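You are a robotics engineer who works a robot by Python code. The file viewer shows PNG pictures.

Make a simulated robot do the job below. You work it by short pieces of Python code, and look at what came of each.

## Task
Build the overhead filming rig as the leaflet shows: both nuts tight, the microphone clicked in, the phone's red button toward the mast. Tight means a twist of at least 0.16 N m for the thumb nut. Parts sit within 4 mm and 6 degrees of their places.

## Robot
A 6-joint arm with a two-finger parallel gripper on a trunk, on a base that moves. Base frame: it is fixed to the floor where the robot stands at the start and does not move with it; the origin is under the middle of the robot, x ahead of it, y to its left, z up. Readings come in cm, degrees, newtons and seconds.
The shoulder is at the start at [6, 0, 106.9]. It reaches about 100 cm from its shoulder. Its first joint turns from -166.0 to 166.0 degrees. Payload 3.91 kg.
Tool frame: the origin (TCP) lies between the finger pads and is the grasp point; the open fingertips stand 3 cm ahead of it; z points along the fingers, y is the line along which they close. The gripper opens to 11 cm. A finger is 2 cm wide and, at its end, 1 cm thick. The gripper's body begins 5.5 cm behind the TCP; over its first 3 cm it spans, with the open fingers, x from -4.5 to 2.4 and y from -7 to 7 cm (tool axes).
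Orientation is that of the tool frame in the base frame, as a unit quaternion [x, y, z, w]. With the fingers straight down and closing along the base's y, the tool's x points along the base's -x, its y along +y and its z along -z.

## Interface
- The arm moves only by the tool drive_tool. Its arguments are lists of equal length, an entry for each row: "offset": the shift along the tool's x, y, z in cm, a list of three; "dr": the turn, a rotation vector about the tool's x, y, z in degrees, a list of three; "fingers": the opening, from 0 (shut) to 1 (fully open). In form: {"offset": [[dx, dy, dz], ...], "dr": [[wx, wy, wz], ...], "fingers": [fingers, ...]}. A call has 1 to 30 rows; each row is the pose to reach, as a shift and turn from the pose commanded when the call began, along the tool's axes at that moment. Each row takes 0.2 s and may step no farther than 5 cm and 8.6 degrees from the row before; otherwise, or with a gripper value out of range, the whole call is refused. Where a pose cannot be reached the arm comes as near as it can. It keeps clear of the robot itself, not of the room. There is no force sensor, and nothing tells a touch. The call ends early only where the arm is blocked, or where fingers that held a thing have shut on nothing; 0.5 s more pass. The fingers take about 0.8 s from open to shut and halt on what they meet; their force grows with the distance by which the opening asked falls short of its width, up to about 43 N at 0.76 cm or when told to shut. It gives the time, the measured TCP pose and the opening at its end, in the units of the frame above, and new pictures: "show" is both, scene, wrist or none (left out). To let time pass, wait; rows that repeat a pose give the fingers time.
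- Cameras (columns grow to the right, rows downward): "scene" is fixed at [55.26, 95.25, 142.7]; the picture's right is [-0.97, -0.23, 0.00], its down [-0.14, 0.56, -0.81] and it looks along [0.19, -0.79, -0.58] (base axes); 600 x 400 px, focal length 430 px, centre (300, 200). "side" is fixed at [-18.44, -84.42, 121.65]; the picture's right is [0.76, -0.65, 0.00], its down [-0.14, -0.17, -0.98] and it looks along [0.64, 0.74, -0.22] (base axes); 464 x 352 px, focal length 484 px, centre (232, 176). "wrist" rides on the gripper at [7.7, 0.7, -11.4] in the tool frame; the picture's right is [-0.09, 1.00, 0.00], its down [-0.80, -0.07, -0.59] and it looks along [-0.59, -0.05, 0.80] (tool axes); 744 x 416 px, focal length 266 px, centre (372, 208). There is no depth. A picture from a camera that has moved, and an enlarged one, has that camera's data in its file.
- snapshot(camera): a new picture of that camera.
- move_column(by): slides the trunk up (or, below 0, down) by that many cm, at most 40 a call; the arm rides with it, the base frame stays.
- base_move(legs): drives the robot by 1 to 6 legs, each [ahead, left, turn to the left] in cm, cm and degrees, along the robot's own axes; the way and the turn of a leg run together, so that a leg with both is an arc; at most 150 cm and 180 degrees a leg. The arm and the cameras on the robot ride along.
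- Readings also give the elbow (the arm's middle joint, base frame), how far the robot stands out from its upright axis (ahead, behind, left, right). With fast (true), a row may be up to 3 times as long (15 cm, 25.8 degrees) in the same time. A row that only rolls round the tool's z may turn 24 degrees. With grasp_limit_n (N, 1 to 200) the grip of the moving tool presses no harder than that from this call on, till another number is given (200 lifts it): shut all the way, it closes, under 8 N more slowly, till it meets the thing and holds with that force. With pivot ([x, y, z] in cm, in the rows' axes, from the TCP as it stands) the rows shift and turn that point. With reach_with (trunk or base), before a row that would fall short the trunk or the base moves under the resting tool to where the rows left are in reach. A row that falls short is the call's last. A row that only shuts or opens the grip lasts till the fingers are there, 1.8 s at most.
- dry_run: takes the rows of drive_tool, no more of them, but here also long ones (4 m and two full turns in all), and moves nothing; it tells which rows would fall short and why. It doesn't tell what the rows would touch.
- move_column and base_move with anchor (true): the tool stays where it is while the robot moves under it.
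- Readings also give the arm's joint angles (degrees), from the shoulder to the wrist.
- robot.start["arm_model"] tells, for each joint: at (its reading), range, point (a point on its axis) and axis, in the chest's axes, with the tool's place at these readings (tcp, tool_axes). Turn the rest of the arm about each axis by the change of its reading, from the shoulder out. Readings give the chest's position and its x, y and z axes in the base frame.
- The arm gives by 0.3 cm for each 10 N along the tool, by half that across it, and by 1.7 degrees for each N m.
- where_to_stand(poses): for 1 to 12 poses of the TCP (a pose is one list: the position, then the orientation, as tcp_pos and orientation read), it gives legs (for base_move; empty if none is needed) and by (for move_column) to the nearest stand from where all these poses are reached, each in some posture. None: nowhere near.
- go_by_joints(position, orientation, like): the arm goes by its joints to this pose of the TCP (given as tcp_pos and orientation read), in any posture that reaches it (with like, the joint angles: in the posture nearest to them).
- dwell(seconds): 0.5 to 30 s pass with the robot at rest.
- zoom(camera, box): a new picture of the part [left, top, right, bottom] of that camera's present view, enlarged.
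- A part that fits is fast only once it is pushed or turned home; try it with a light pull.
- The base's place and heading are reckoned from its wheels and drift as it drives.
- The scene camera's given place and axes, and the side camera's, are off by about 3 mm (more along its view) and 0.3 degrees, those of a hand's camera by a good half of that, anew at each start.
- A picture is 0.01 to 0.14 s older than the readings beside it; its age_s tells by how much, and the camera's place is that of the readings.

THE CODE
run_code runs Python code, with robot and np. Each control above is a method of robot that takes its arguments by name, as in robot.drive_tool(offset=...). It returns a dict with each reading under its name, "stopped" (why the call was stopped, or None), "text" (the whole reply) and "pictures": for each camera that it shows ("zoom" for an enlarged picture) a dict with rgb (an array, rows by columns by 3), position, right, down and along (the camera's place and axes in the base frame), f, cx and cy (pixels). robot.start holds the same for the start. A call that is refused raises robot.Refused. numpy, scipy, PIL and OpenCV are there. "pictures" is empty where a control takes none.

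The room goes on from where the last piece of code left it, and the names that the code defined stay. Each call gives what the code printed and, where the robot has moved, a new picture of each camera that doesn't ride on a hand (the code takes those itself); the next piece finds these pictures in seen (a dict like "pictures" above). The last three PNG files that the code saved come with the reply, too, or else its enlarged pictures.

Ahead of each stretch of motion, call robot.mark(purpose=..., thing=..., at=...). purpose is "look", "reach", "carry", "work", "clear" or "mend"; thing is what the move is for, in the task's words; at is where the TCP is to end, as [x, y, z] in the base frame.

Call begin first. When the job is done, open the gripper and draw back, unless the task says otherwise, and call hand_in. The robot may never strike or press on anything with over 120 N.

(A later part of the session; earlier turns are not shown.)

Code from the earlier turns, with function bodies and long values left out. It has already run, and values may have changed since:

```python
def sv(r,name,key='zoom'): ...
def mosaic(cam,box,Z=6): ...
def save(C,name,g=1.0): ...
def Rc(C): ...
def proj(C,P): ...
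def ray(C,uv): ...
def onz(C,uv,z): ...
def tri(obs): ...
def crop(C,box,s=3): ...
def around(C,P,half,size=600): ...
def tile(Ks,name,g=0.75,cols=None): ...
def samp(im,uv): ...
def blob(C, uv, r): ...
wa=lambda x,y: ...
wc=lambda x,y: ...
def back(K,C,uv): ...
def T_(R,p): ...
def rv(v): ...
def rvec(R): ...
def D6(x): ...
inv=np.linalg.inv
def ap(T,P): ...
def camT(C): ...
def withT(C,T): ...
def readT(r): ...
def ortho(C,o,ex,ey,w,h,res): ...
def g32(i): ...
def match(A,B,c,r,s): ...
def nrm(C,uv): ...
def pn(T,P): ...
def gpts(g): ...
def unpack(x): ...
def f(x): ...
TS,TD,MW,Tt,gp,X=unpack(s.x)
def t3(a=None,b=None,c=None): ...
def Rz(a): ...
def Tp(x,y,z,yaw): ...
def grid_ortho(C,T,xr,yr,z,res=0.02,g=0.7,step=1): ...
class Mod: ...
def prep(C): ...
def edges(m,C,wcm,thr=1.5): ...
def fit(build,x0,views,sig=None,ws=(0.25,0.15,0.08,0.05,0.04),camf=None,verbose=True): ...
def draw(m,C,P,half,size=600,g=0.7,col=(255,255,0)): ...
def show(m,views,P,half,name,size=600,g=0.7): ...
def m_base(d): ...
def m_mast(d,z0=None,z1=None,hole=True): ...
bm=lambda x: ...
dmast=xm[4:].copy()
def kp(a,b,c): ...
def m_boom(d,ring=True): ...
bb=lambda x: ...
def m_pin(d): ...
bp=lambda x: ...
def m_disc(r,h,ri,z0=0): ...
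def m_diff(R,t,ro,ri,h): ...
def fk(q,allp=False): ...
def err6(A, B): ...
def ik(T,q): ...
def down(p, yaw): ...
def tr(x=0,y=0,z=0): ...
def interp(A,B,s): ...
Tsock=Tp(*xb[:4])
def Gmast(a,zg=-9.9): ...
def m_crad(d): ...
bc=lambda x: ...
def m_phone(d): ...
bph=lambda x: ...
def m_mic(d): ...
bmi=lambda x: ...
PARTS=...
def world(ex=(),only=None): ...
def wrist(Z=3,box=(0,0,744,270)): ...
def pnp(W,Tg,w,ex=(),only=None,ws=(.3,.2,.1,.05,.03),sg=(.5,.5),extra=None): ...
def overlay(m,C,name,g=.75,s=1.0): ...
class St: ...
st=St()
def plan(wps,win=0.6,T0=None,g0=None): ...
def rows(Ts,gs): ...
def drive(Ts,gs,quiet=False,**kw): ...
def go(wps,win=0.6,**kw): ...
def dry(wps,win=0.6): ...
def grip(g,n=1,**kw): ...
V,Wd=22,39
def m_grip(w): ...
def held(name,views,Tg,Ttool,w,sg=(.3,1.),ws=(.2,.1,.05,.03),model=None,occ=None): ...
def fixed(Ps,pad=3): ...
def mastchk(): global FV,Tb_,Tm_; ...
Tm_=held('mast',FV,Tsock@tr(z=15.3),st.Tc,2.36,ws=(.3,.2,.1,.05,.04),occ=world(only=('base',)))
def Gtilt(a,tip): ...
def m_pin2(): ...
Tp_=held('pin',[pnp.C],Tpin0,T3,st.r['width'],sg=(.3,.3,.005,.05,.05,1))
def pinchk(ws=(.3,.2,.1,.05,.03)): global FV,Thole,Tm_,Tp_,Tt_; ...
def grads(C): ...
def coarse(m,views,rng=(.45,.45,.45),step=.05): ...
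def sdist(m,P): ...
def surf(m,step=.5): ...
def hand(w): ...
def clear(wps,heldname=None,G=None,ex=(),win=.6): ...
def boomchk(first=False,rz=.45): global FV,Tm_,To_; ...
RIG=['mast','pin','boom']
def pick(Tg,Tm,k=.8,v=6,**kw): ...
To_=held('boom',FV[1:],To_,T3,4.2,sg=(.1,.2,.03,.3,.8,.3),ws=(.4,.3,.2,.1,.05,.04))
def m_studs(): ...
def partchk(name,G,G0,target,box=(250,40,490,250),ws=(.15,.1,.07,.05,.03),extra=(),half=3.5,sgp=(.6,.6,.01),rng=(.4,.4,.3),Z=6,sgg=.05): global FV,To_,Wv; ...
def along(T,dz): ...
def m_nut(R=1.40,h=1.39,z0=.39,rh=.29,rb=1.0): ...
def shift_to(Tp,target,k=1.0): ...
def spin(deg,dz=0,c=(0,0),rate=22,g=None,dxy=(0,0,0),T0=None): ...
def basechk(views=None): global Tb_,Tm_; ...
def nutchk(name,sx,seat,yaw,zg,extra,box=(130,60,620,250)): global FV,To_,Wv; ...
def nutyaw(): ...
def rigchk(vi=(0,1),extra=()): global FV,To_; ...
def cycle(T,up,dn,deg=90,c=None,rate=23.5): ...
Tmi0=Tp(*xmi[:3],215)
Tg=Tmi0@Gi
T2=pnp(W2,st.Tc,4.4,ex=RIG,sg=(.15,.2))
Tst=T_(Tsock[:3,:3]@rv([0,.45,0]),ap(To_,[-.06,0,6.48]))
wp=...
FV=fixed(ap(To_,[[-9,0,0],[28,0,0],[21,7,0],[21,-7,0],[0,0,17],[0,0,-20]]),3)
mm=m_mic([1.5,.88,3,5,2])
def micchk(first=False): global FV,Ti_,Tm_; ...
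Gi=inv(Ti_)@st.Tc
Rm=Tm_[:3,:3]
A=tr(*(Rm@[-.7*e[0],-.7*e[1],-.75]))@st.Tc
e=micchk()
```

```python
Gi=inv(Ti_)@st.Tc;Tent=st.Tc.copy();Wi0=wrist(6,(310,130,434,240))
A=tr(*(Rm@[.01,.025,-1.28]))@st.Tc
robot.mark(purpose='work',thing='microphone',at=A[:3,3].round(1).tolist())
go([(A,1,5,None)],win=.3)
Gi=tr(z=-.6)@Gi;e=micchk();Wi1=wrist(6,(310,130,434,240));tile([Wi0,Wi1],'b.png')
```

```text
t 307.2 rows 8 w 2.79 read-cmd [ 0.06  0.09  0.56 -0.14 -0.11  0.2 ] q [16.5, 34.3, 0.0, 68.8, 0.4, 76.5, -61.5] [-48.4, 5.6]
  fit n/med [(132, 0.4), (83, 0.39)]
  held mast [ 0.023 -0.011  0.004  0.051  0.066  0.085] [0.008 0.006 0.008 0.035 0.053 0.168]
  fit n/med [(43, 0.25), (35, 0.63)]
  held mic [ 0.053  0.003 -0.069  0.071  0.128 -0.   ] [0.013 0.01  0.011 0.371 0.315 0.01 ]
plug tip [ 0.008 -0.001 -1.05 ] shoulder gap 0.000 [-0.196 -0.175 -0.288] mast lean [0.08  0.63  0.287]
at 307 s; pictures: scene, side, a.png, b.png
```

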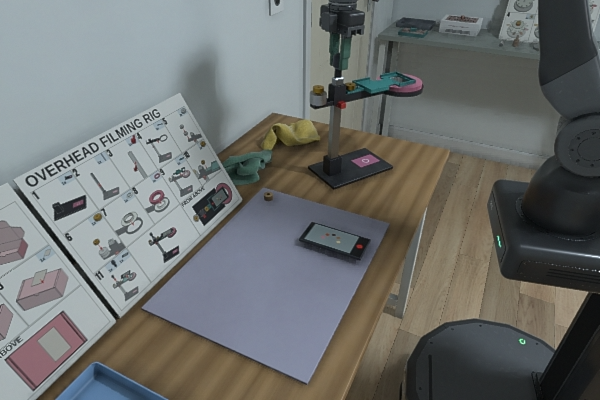

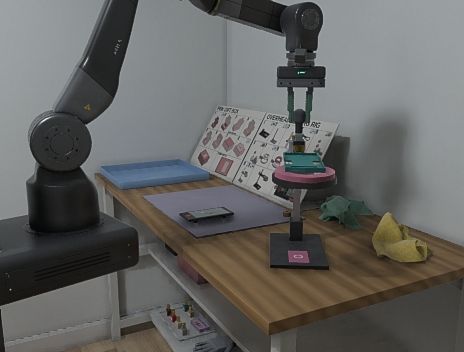

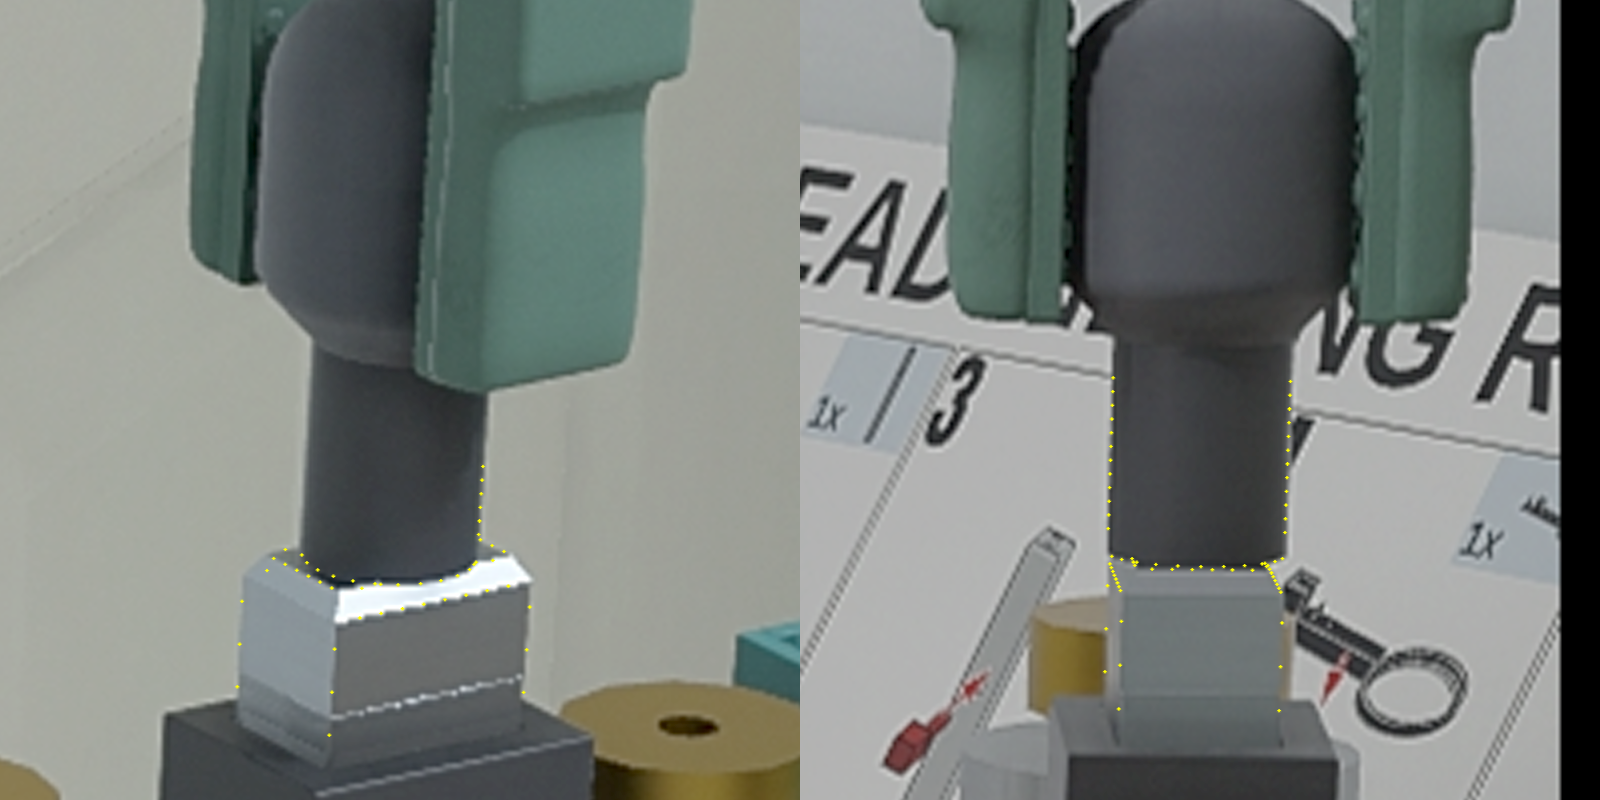

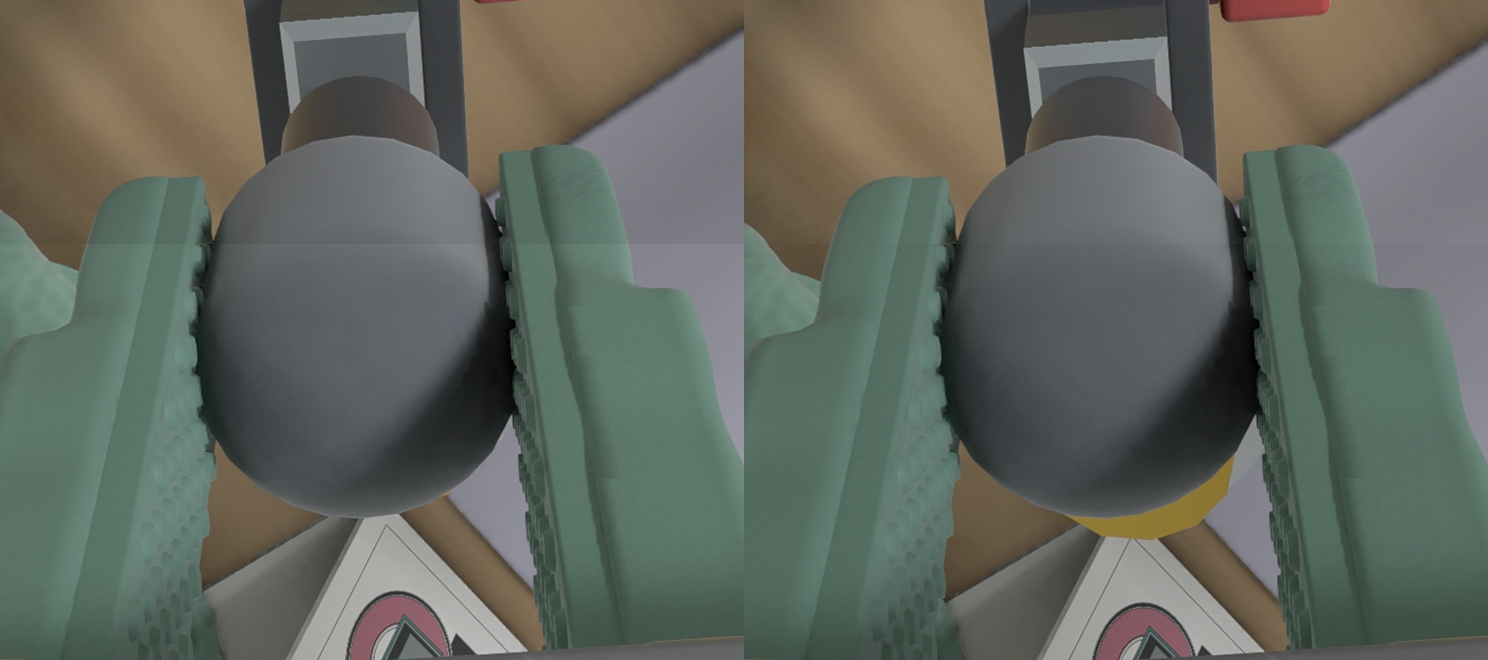

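```python
import inspect
Tpress=st.Tc.copy()
Tpull=tr(*(Rm[:,2]*0.66))@st.Tc
robot.mark(purpose='work',thing='microphone',at=Tpull[:3,3].tolist())
Ts,gs=plan([(Tpull,1.5,10,None)],.3)
r=drive(Ts,gs)
Gi=inv(Ti_)@st.Tc
Gi=inv(tr(z=.05)@Ti_)@st.Tc
micchk()
```

```text
t 308.1 rows 4 w 2.79 read-cmd [ 0.15  0.12 -0.17 -0.19  0.    0.2 ] q [16.4, 34.3, 0.0, 68.6, 0.4, 76.8, -61.5] [-48.4, 5.6]
  fit n/med [(131, 0.42), (89, 0.45)]
  held mast [-0.019  0.027  0.004 -0.085 -0.048  0.051] [0.008 0.006 0.008 0.033 0.052 0.152]
  fit n/med [(48, 0.28), (35, 0.67)]
  held mic [-0.027  0.036 -0.047 -0.075 -0.053 -0.   ] [0.012 0.01  0.011 0.369 0.312 0.01 ]
plug tip [ 0.006 -0.002 -1.051] shoulder gap -0.001 [-0.186 -0.18  -0.339] mast lean [-0.004  0.582  0.339]
at 308 s; pictures: scene, side, a.png
```

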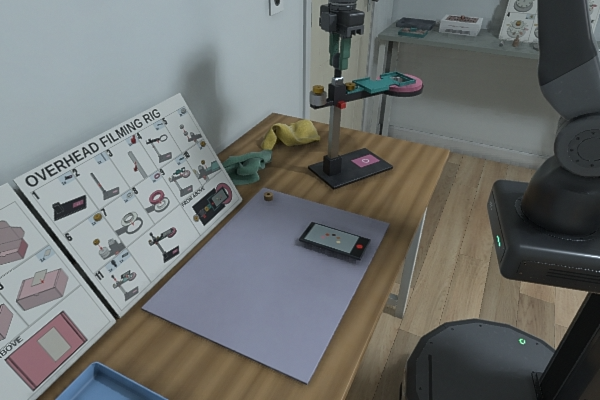

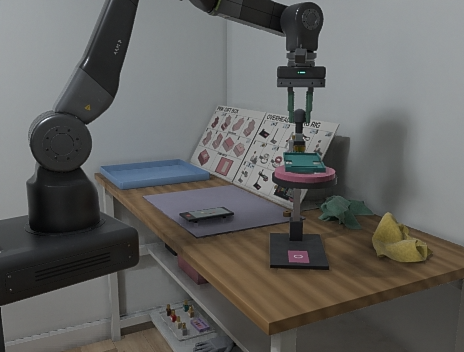

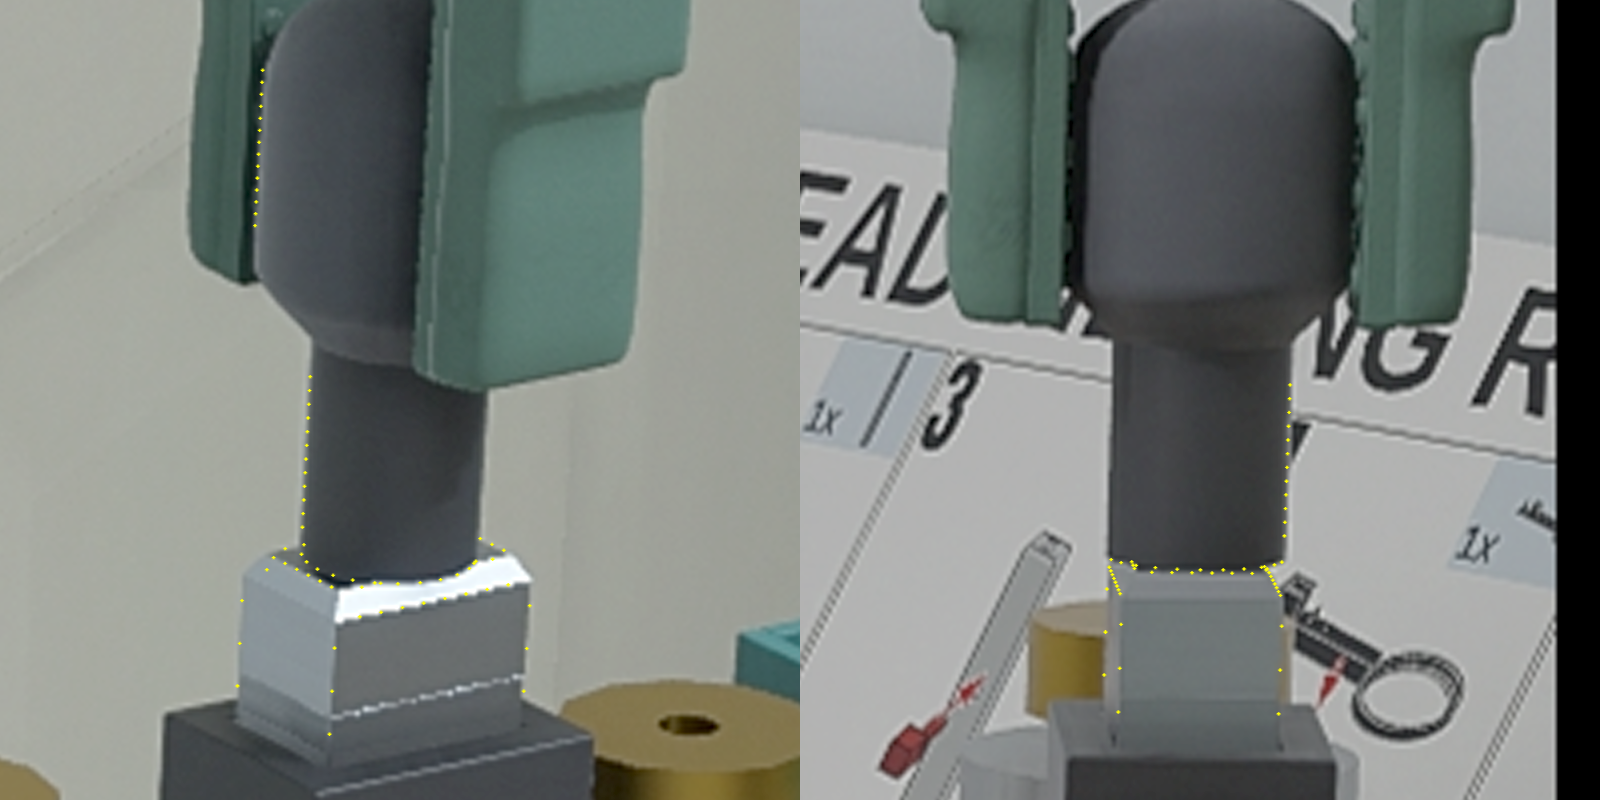

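```python
from PIL import Image
a=robot.zoom(camera='scene',box=[240,170,390,270])['pictures']['zoom']['rgb']
b=robot.zoom(camera='scene',box=[175,170,250,235])['pictures']['zoom']['rgb']
c=robot.zoom(camera='scene',box=[85,225,190,310])['pictures']['zoom']['rgb']
Image.fromarray(a).resize((1200,800)).save('a.png');Image.fromarray(b).resize((b.shape[1]*2,b.shape[0]*2)).save('b.png');Image.fromarray(c).resize((c.shape[1]*2,c.shape[0]*2)).save('c.png')
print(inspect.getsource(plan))
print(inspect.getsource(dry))
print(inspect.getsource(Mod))
print(inv(PARTS['boom'][1])@PARTS['cradle'][1])
print(PARTS['phone'][1])
```

```text
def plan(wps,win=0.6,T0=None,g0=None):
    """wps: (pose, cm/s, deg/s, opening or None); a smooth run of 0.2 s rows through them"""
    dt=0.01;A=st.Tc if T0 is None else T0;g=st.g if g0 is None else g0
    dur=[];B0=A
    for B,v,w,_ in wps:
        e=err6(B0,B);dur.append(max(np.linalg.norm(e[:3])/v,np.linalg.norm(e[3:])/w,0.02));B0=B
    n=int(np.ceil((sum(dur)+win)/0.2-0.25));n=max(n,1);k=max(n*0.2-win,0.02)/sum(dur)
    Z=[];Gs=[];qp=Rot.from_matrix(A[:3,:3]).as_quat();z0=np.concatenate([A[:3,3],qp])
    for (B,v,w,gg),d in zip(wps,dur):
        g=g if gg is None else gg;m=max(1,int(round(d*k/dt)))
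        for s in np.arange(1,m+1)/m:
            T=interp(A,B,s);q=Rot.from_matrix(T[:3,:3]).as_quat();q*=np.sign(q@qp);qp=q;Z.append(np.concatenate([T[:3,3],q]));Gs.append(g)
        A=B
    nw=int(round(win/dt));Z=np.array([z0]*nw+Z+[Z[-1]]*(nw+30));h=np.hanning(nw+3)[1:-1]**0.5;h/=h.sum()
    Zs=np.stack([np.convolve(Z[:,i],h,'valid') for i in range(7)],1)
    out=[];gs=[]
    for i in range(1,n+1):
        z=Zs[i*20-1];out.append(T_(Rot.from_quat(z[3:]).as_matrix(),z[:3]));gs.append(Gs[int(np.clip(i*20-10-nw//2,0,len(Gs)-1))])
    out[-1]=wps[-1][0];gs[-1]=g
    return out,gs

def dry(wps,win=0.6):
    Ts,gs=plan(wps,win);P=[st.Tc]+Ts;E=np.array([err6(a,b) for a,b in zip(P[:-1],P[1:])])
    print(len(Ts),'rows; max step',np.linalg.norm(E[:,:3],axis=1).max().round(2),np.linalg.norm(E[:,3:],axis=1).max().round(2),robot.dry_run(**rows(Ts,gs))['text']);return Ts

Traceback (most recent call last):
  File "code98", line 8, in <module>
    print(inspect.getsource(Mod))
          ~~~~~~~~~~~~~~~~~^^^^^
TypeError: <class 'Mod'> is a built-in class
at 308 s; pictures: a.png, b.png, c.png
```

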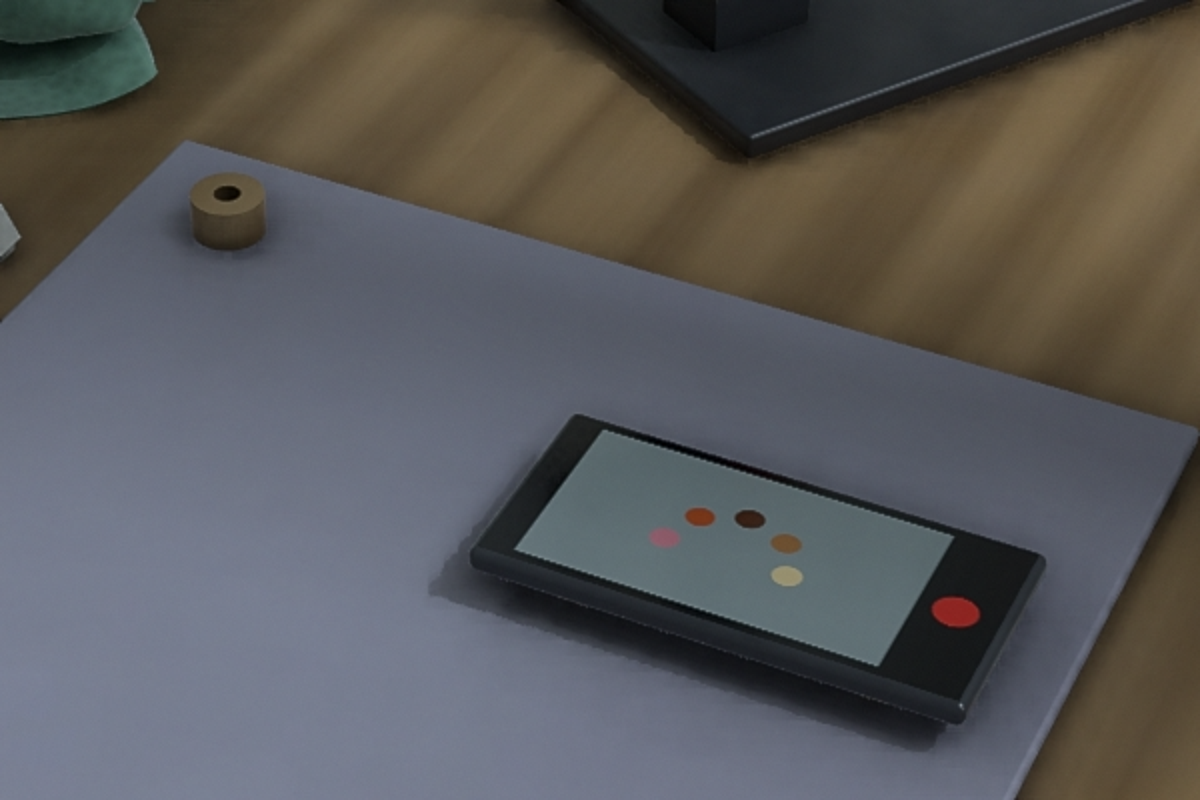

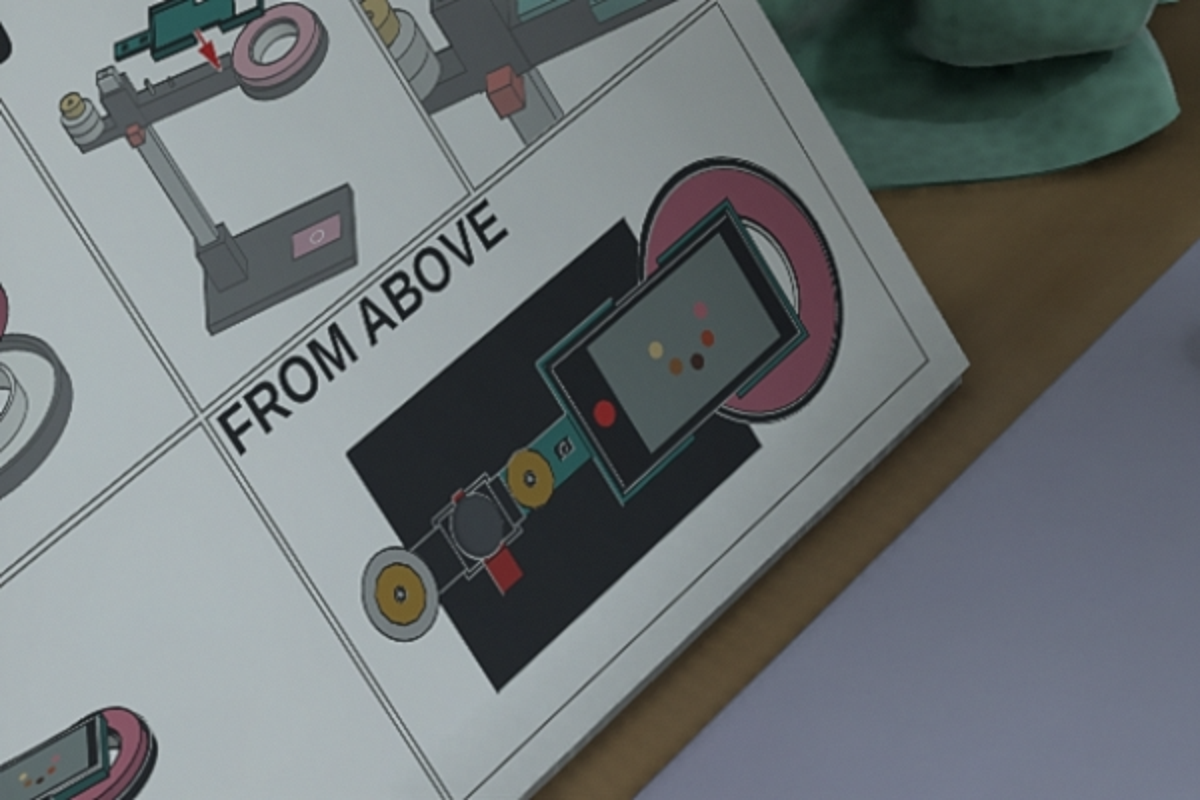

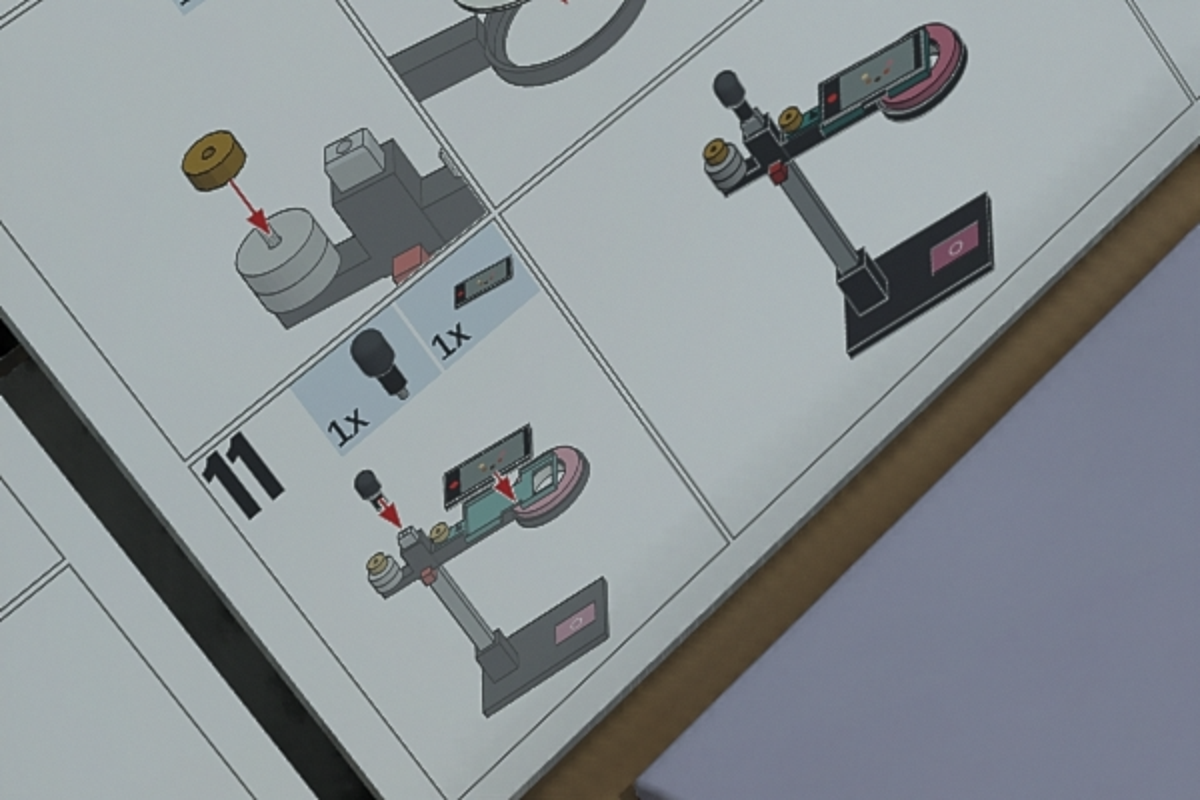

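```python
PARTS['mic']=(PARTS['mic'][0],Ti_)
if 'mic' not in RIG: RIG.append('mic')
print(inv(PARTS['boom'][1])@PARTS['cradle'][1])
Tph=PARTS['phone'][1];print(Tph)
FVp=fixed(ap(Tph,[[7.5,3.6,0],[7.5,-3.6,0],[-7.5,3.6,0],[-7.5,-3.6,0],[0,0,-2]]),2)
Tph2=held('phone',FVp,Tph,st.Tc,2.79,sg=(.3,.3,.2,.01,.01,1.))
show(held.m,FVp,Tph2[:3,3],9,'a.png',800)
Gph0=down([0,0,2.3],180)
Tg=Tph@Gph0;Tpre=tr(z=2.6)@Tg
Tn=tr(*(Rm[:,2]*-0.18))@st.Tc
Tup=tr(z=5.8)@Tn
Tmid=down([67.5,6.0,115.5],205)
Tab=tr(z=8)@Tpre
wps=[(Tup,10,30,8.3),(Tmid,18,35,None),(Tab,20,35,None),(Tpre,12,30,None)]
dry(wps);clear(wps)
```

```text
[[ 1.     0.003 -0.001  3.957]
 [-0.003  1.    -0.004 -0.046]
 [ 0.001  0.004  1.     2.247]
 [ 0.     0.     0.     1.   ]]
[[ 0.974  0.225  0.    64.332]
 [-0.225  0.974 -0.    22.427]
 [-0.     0.     1.    80.259]
 [ 0.     0.     0.     1.   ]]
  fit n/med [(189, 0.17), (204, 0.47)]
  held phone [ 0.004 -0.003  0.004 -0.001 -0.001  0.004] [0.004 0.005 0.004 0.01  0.01  0.08 ]
20 rows; max step 3.96 5.39 every row is in reach
clearance 2.6 2.6 2.6 2.6 1.8 1.4 3.2 6.1 8.0 8.6 10.2 12.2 14.1 13.6 10.6 8.0 5.6 3.5 2.3 2.1
at 308 s; pictures: scene, side, a.png
```

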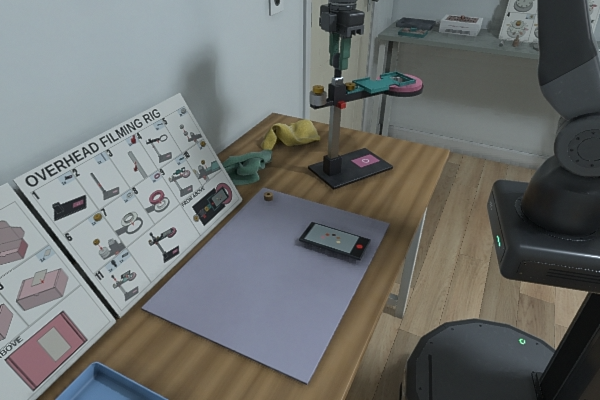

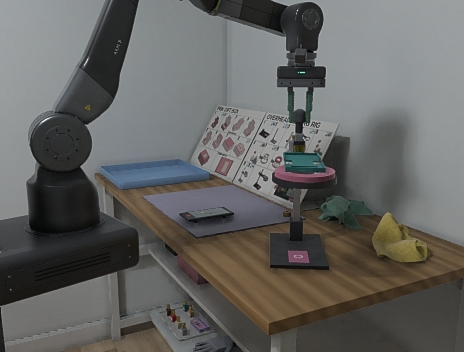

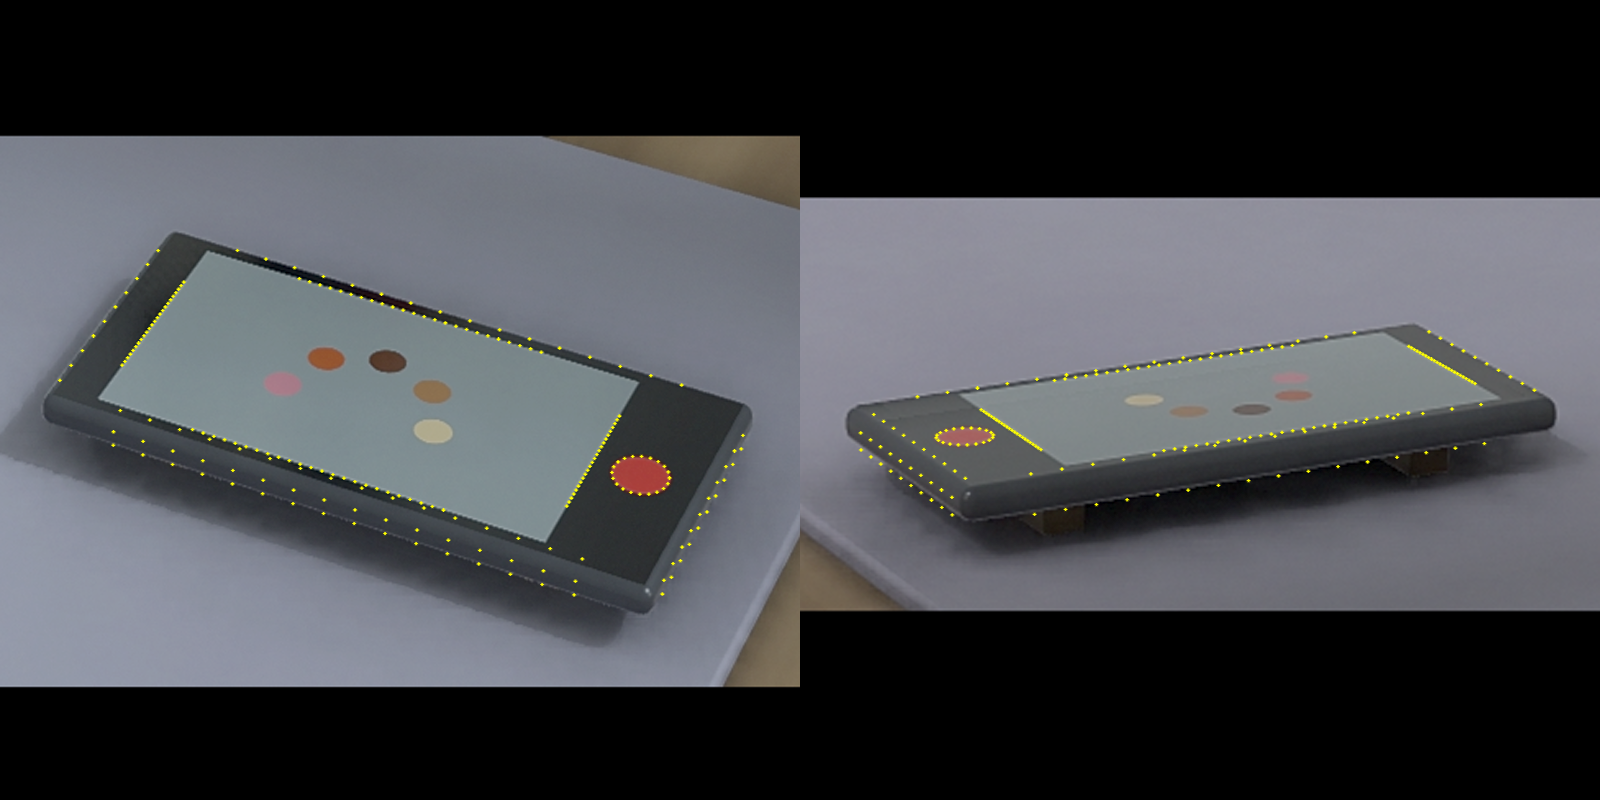

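```python
Tup=tr(z=6.5)@Tn
robot.mark(purpose='clear',thing='microphone',at=Tup[:3,3].tolist())
drive([Tn,Tn],[0,8.4])
wps=[(Tup,10,30,8.4),(Tmid,18,35,None),(Tab,20,35,None),(Tpre,12,30,None)]
Ts,gs=plan(wps);clear(wps)
robot.mark(purpose='reach',thing='phone',at=Tg[:3,3].tolist())
drive(Ts,gs)
W=wrist(3);T2=pnp(W,st.Tc,st.r['width'],ex=RIG,sg=(.2,.2));print(err6(st.Tc,T2));overlay(pnp.m,pnp.C,'a.png',s=.7)
```

```text
t 309.6 rows 2 w 8.42 read-cmd [ 0.1   0.1  -0.04  0.17  0.03  0.2 ] q [16.5, 34.4, 0.0, 68.7, 0.5, 76.7, -61.6] [-48.4, 5.6]
clearance 2.6 2.6 2.6 3.0 2.9 2.1 1.8 4.2 6.8 8.1 8.8 10.5 12.6 14.4 13.2 10.3 7.8 5.5 3.4 2.3 2.1
t 314.7 rows 21 w 8.42 read-cmd [ 0.03  0.2   0.15 -0.25 -0.2   0.27] q [-18.5, 49.4, 0.0, 97.6, -0.6, 32.7, 31.7] [-48.4, 5.6]
  fit n/med [(175, 0.28)]
[ 0.022 -0.084  0.078 -0.111 -0.051  0.2  ]
at 315 s; pictures: scene, side, a.png
```

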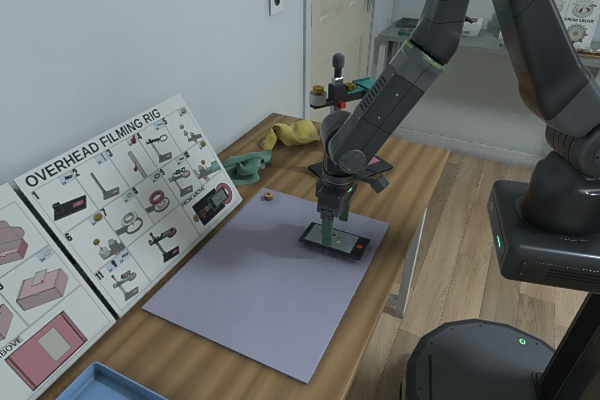

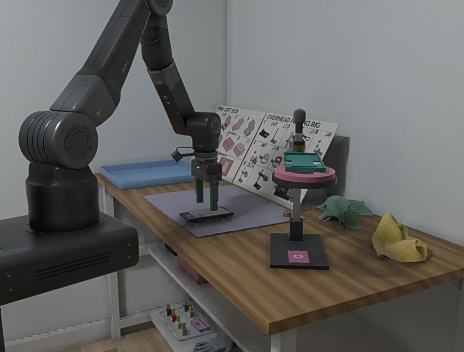

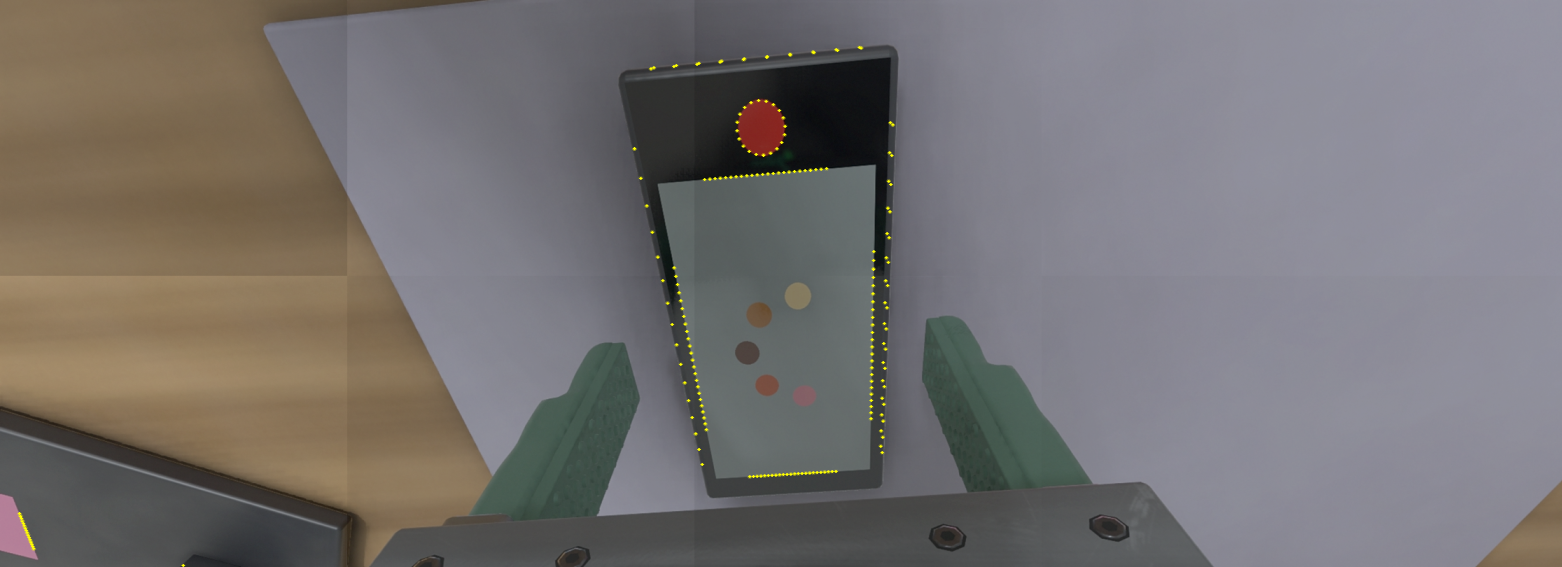

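```python
r=pick(Tg,T2,.6,6,grasp_limit_n=25)
W=wrist(3);T3=pnp(W,st.Tc,st.r['width'],ex=RIG,sg=(.2,.2));print(err6(st.Tc,T3));overlay(pnp.m,pnp.C,'a.png',s=.7)
Gph=inv(Tph)@T3;print(Gph, err6(Gph0,Gph))
FVp=fixed(ap(Tph,[[7.5,3.6,0],[7.5,-3.6,0],[-7.5,3.6,0],[-7.5,-3.6,0],[0,0,-2],[0,0,5]]),2)
Tph2=held('phone',FVp,Tph,st.Tc,st.r['width'],sg=(.3,.3,.2,.5,.5,1.))
show(held.m,FVp,Tph2[:3,3],9,'b.png',800)
```

```text
t 316.7 rows 6 w 7.07 read-cmd [-0.03  0.21 -0.03  0.    0.   -0.08] q [-18.5, 53.0, 0.0, 97.1, 0.0, 29.8, 31.7] [-48.4, 5.6]
  fit n/med [(124, 0.36)]
[ 0.038 -0.052 -0.077  0.002 -0.071 -0.178]
[[-1.     0.003  0.001  0.025]
 [ 0.003  1.     0.     0.004]
 [-0.001  0.    -1.     2.176]
 [ 0.     0.     0.     1.   ]] [ 0.025  0.004 -0.124  0.018 -0.068 -0.178]
  fit n/med [(161, 0.26), (167, 0.3)]
  held phone [-0.021  0.018  0.008 -0.139  0.023  0.073] [0.004 0.007 0.004 0.088 0.044 0.098]
at 317 s; pictures: scene, side, a.png, b.png
```

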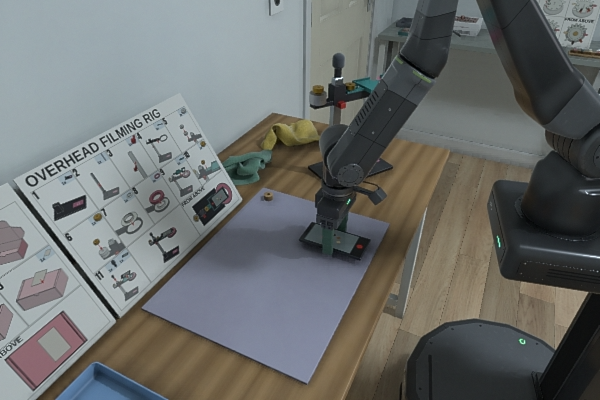

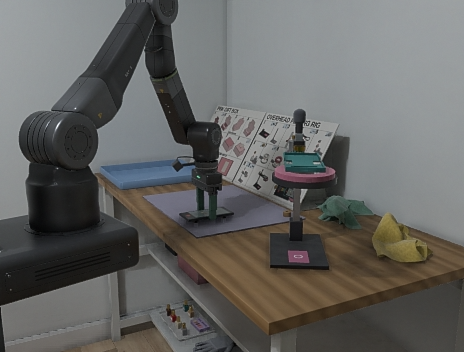

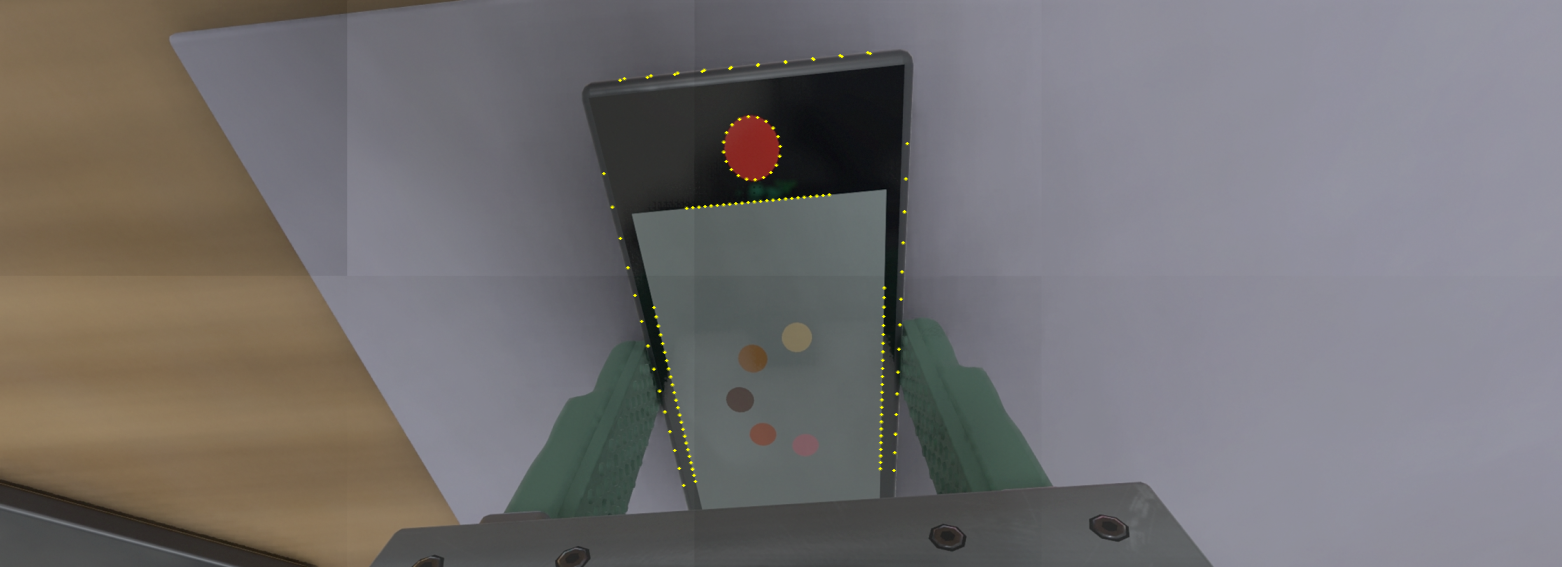

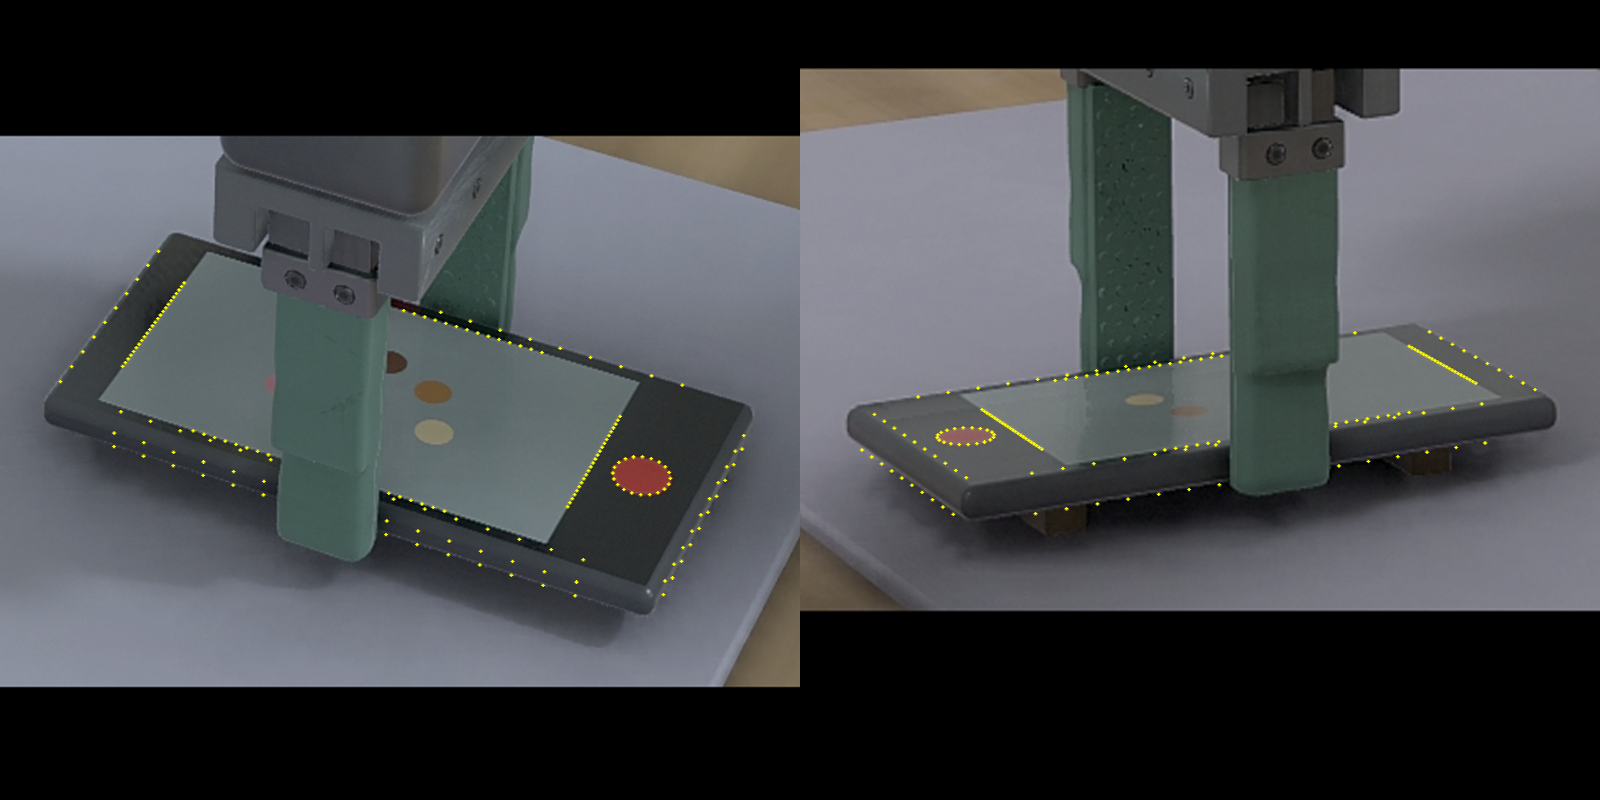

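```python
mc=PARTS['cradle'][0]
print({k:(type(v).__name__,len(v) if hasattr(v,'__len__') else v) for k,v in vars(mc).items()})
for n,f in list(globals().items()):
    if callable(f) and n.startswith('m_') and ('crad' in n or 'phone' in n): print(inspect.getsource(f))
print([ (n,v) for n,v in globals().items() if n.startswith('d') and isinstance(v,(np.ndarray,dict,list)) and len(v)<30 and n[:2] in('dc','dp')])
Gph=inv(Tph2)@T3@np.eye(4);Gph=inv(Tph)@T3
Ccr=inv(PARTS['boom'][1])@PARTS['cradle'][1]
tph=tr(x=15.43,y=-0.05,z=3.5)
Tpl=To_@tph@Gph
Thov=along(Tpl,1.5)
wps=[(tr(z=7)@st.Tc,12,30,None),(down([59,11,106],125),20,35,None),(down([54.5,-7,111.5],72),18,35,None),(along(Tpl,5.5),12,35,None),(Thov,6,20,None)]
dry(wps);clear(wps,'phone',Gph);print(Thov)
```

```text
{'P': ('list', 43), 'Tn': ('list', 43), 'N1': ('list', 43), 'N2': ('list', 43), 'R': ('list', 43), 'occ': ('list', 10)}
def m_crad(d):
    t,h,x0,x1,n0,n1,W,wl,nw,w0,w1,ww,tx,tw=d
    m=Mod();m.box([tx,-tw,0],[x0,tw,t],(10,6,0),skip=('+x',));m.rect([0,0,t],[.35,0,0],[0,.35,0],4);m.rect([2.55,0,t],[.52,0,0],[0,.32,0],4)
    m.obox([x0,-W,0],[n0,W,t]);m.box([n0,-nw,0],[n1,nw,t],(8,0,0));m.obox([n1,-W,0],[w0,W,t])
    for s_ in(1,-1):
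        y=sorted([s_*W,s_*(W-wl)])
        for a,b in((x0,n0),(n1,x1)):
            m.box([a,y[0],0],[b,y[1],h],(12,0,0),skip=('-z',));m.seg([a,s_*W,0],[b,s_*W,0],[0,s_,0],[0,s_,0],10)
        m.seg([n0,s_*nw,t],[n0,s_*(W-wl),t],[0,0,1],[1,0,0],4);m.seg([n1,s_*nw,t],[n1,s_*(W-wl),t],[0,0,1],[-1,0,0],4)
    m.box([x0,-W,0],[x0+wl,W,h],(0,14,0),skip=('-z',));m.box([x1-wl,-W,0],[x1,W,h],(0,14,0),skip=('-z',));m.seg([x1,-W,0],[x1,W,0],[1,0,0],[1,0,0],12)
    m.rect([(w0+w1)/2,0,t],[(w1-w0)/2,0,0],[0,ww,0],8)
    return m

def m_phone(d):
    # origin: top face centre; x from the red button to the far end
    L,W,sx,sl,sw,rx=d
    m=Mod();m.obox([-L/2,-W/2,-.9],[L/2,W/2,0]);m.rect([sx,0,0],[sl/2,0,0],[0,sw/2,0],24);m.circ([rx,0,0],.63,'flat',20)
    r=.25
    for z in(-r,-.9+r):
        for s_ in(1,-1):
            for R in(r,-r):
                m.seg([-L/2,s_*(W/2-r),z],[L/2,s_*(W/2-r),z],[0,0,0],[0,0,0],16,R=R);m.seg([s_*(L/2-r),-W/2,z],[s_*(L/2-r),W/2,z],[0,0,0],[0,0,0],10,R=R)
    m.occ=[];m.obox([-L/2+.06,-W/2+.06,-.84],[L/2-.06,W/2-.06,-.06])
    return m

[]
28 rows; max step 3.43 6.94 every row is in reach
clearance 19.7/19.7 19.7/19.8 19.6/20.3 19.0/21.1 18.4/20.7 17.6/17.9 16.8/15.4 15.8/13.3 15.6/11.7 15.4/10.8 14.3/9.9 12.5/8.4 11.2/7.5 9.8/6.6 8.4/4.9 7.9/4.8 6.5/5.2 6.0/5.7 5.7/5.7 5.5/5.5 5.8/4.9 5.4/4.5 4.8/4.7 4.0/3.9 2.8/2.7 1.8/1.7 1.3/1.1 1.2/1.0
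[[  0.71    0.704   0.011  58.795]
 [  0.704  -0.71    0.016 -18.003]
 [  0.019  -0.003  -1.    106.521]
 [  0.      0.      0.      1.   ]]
at 317 s; pictures: scene, side
```

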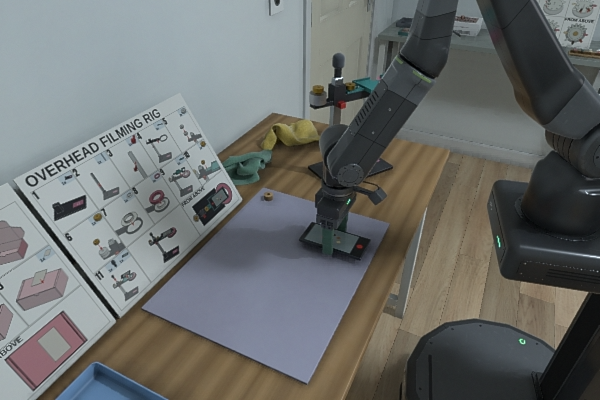

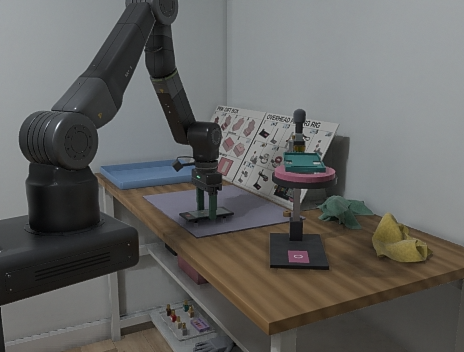

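```python
robot.mark(purpose='carry',thing='phone',at=Tpl[:3,3].tolist())
r=go(wps)
def phchk(first=False):
    global FV,To_,Tp_,Tcr_,Gph
    To0=PARTS['boom'][1];w=st.r['width']
    FV=fixed(ap(To0,[[-9,0,0],[28,0,0],[21,7,0],[21,-7,0],[-6,0,9],[21,0,9],[0,0,-8]]),3);W=wrist(4,(190,0,560,250));prep(W)
    C0=inv(To0)@PARTS['cradle'][1];Tp0=st.Tc@inv(Gph)
    rig=PARTS['boom'][0]+m_mast(dmast,z0=0).at(tr(z=-.248))+world(only=['pink','nutB']).at(inv(To0))+world(only=['pin','mast','mic','w1','w2','nutA','diff']).at(inv(To0)).solids()
    fm=Mod()
    for sy in(1,-1): fm.box([-1,sy*(w/2+.53)-.45,0.2],[1,sy*(w/2+.53)+.45,3],(5,0,10))
    d2=coarse(PARTS['phone'][0].at(Tp0)+fm.at(Tp0@Gph)+rig.at(To0).solids(),FV,(.3,.3,.3));print('coarse',d2);Tp0=tr(*d2)@Tp0
    tool=lambda x:Tp0@D6(x[6:12])@D6(x[12:18])@Gph
    cr=lambda x:To0@D6(x[:6])@C0@D6(x[18:24])
    bs=world(only=('base',))
    build=lambda x:rig.at(To0@D6(x[:6]))+PARTS['cradle'][0].at(cr(x))+PARTS['phone'][0].at(Tp0@D6(x[6:12]))+m_grip(w).at(tool(x))+bs
    cf=lambda x:FV+[withT(W,tool(x)@MW)]
    x=fit(build,np.zeros(24),FV+[W],sig=[.2,.2,.05,.4,.4,.5]+[.3]*3+[1,1,1]+[.05]*3+[.5]*3+[.05,.05,.02,.1,.1,.7 if first else .1],camf=cf,ws=((.3,.2) if first else ())+(.15,.1,.07,.05,.03))
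    print(x.reshape(4,6));To_=To0@D6(x[:6]);Tp_=Tp0@D6(x[6:12]);Dl=To_@inv(To0);Tcr_=cr(x)
    for k in RIG: PARTS[k]=(PARTS[k][0],Dl@PARTS[k][1])
    PARTS['cradle']=(PARTS['cradle'][0],Tcr_)
    E=inv(Tcr_@tr(x=11.47,z=1.25))@Tp_;print('phone from target',E[:3,3],rvec(E[:3,:3]),'| boom',(inv(Tsock)@To_)[:3,3],rvec((inv(Tsock)@To_)[:3,:3]),'| cradle in boom',(inv(To_)@Tcr_)[:3,3],rvec((inv(To_)@Tcr_)[:3,:3]),'| tool err',err6(st.Tc,tool(x)))
    phchk.m=build(x);phchk.views=cf(x);phchk.tool=tool(x)
    tile([draw(phchk.m,C,Tp_[:3,3],11,900) for C in FV],'a.png',1)
    overlay(phchk.m,cf(x)[2],'b.png')
    return E
E=phchk(True)
```

```text
t 323.4 rows 28 w 7.06 read-cmd [ 0.11  0.35  0.07  0.24 -0.02  0.28] q [32.4, 32.8, 0.0, 79.9, 1.3, 67.2, 102.2] [-48.4, 5.6]
coarse [-0.    0.05 -0.05]
  fit n/med [(711, 0.76), (568, 0.81), (179, 0.85)]
[[-0.005  0.021 -0.006 -0.052 -0.001 -0.032]
 [-0.089  0.024  0.004 -0.132  0.042  0.331]
 [ 0.019 -0.    -0.069  1.56  -0.363 -0.107]
 [-0.001 -0.022  0.03  -0.099  0.024  0.328]]
phone from target [-0.113 -0.032  1.43 ] [-0.233  0.055  0.215] | boom [ 0.137 -0.038 15.517] [-0.261  1.142  0.065] | cradle in boom [ 3.955 -0.068  2.277] [ 0.154 -0.012  0.148] | tool err [ 0.038  0.131 -0.113 -1.238 -0.789  0.196]
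at 323 s; pictures: scene, side, a.png, b.png
```

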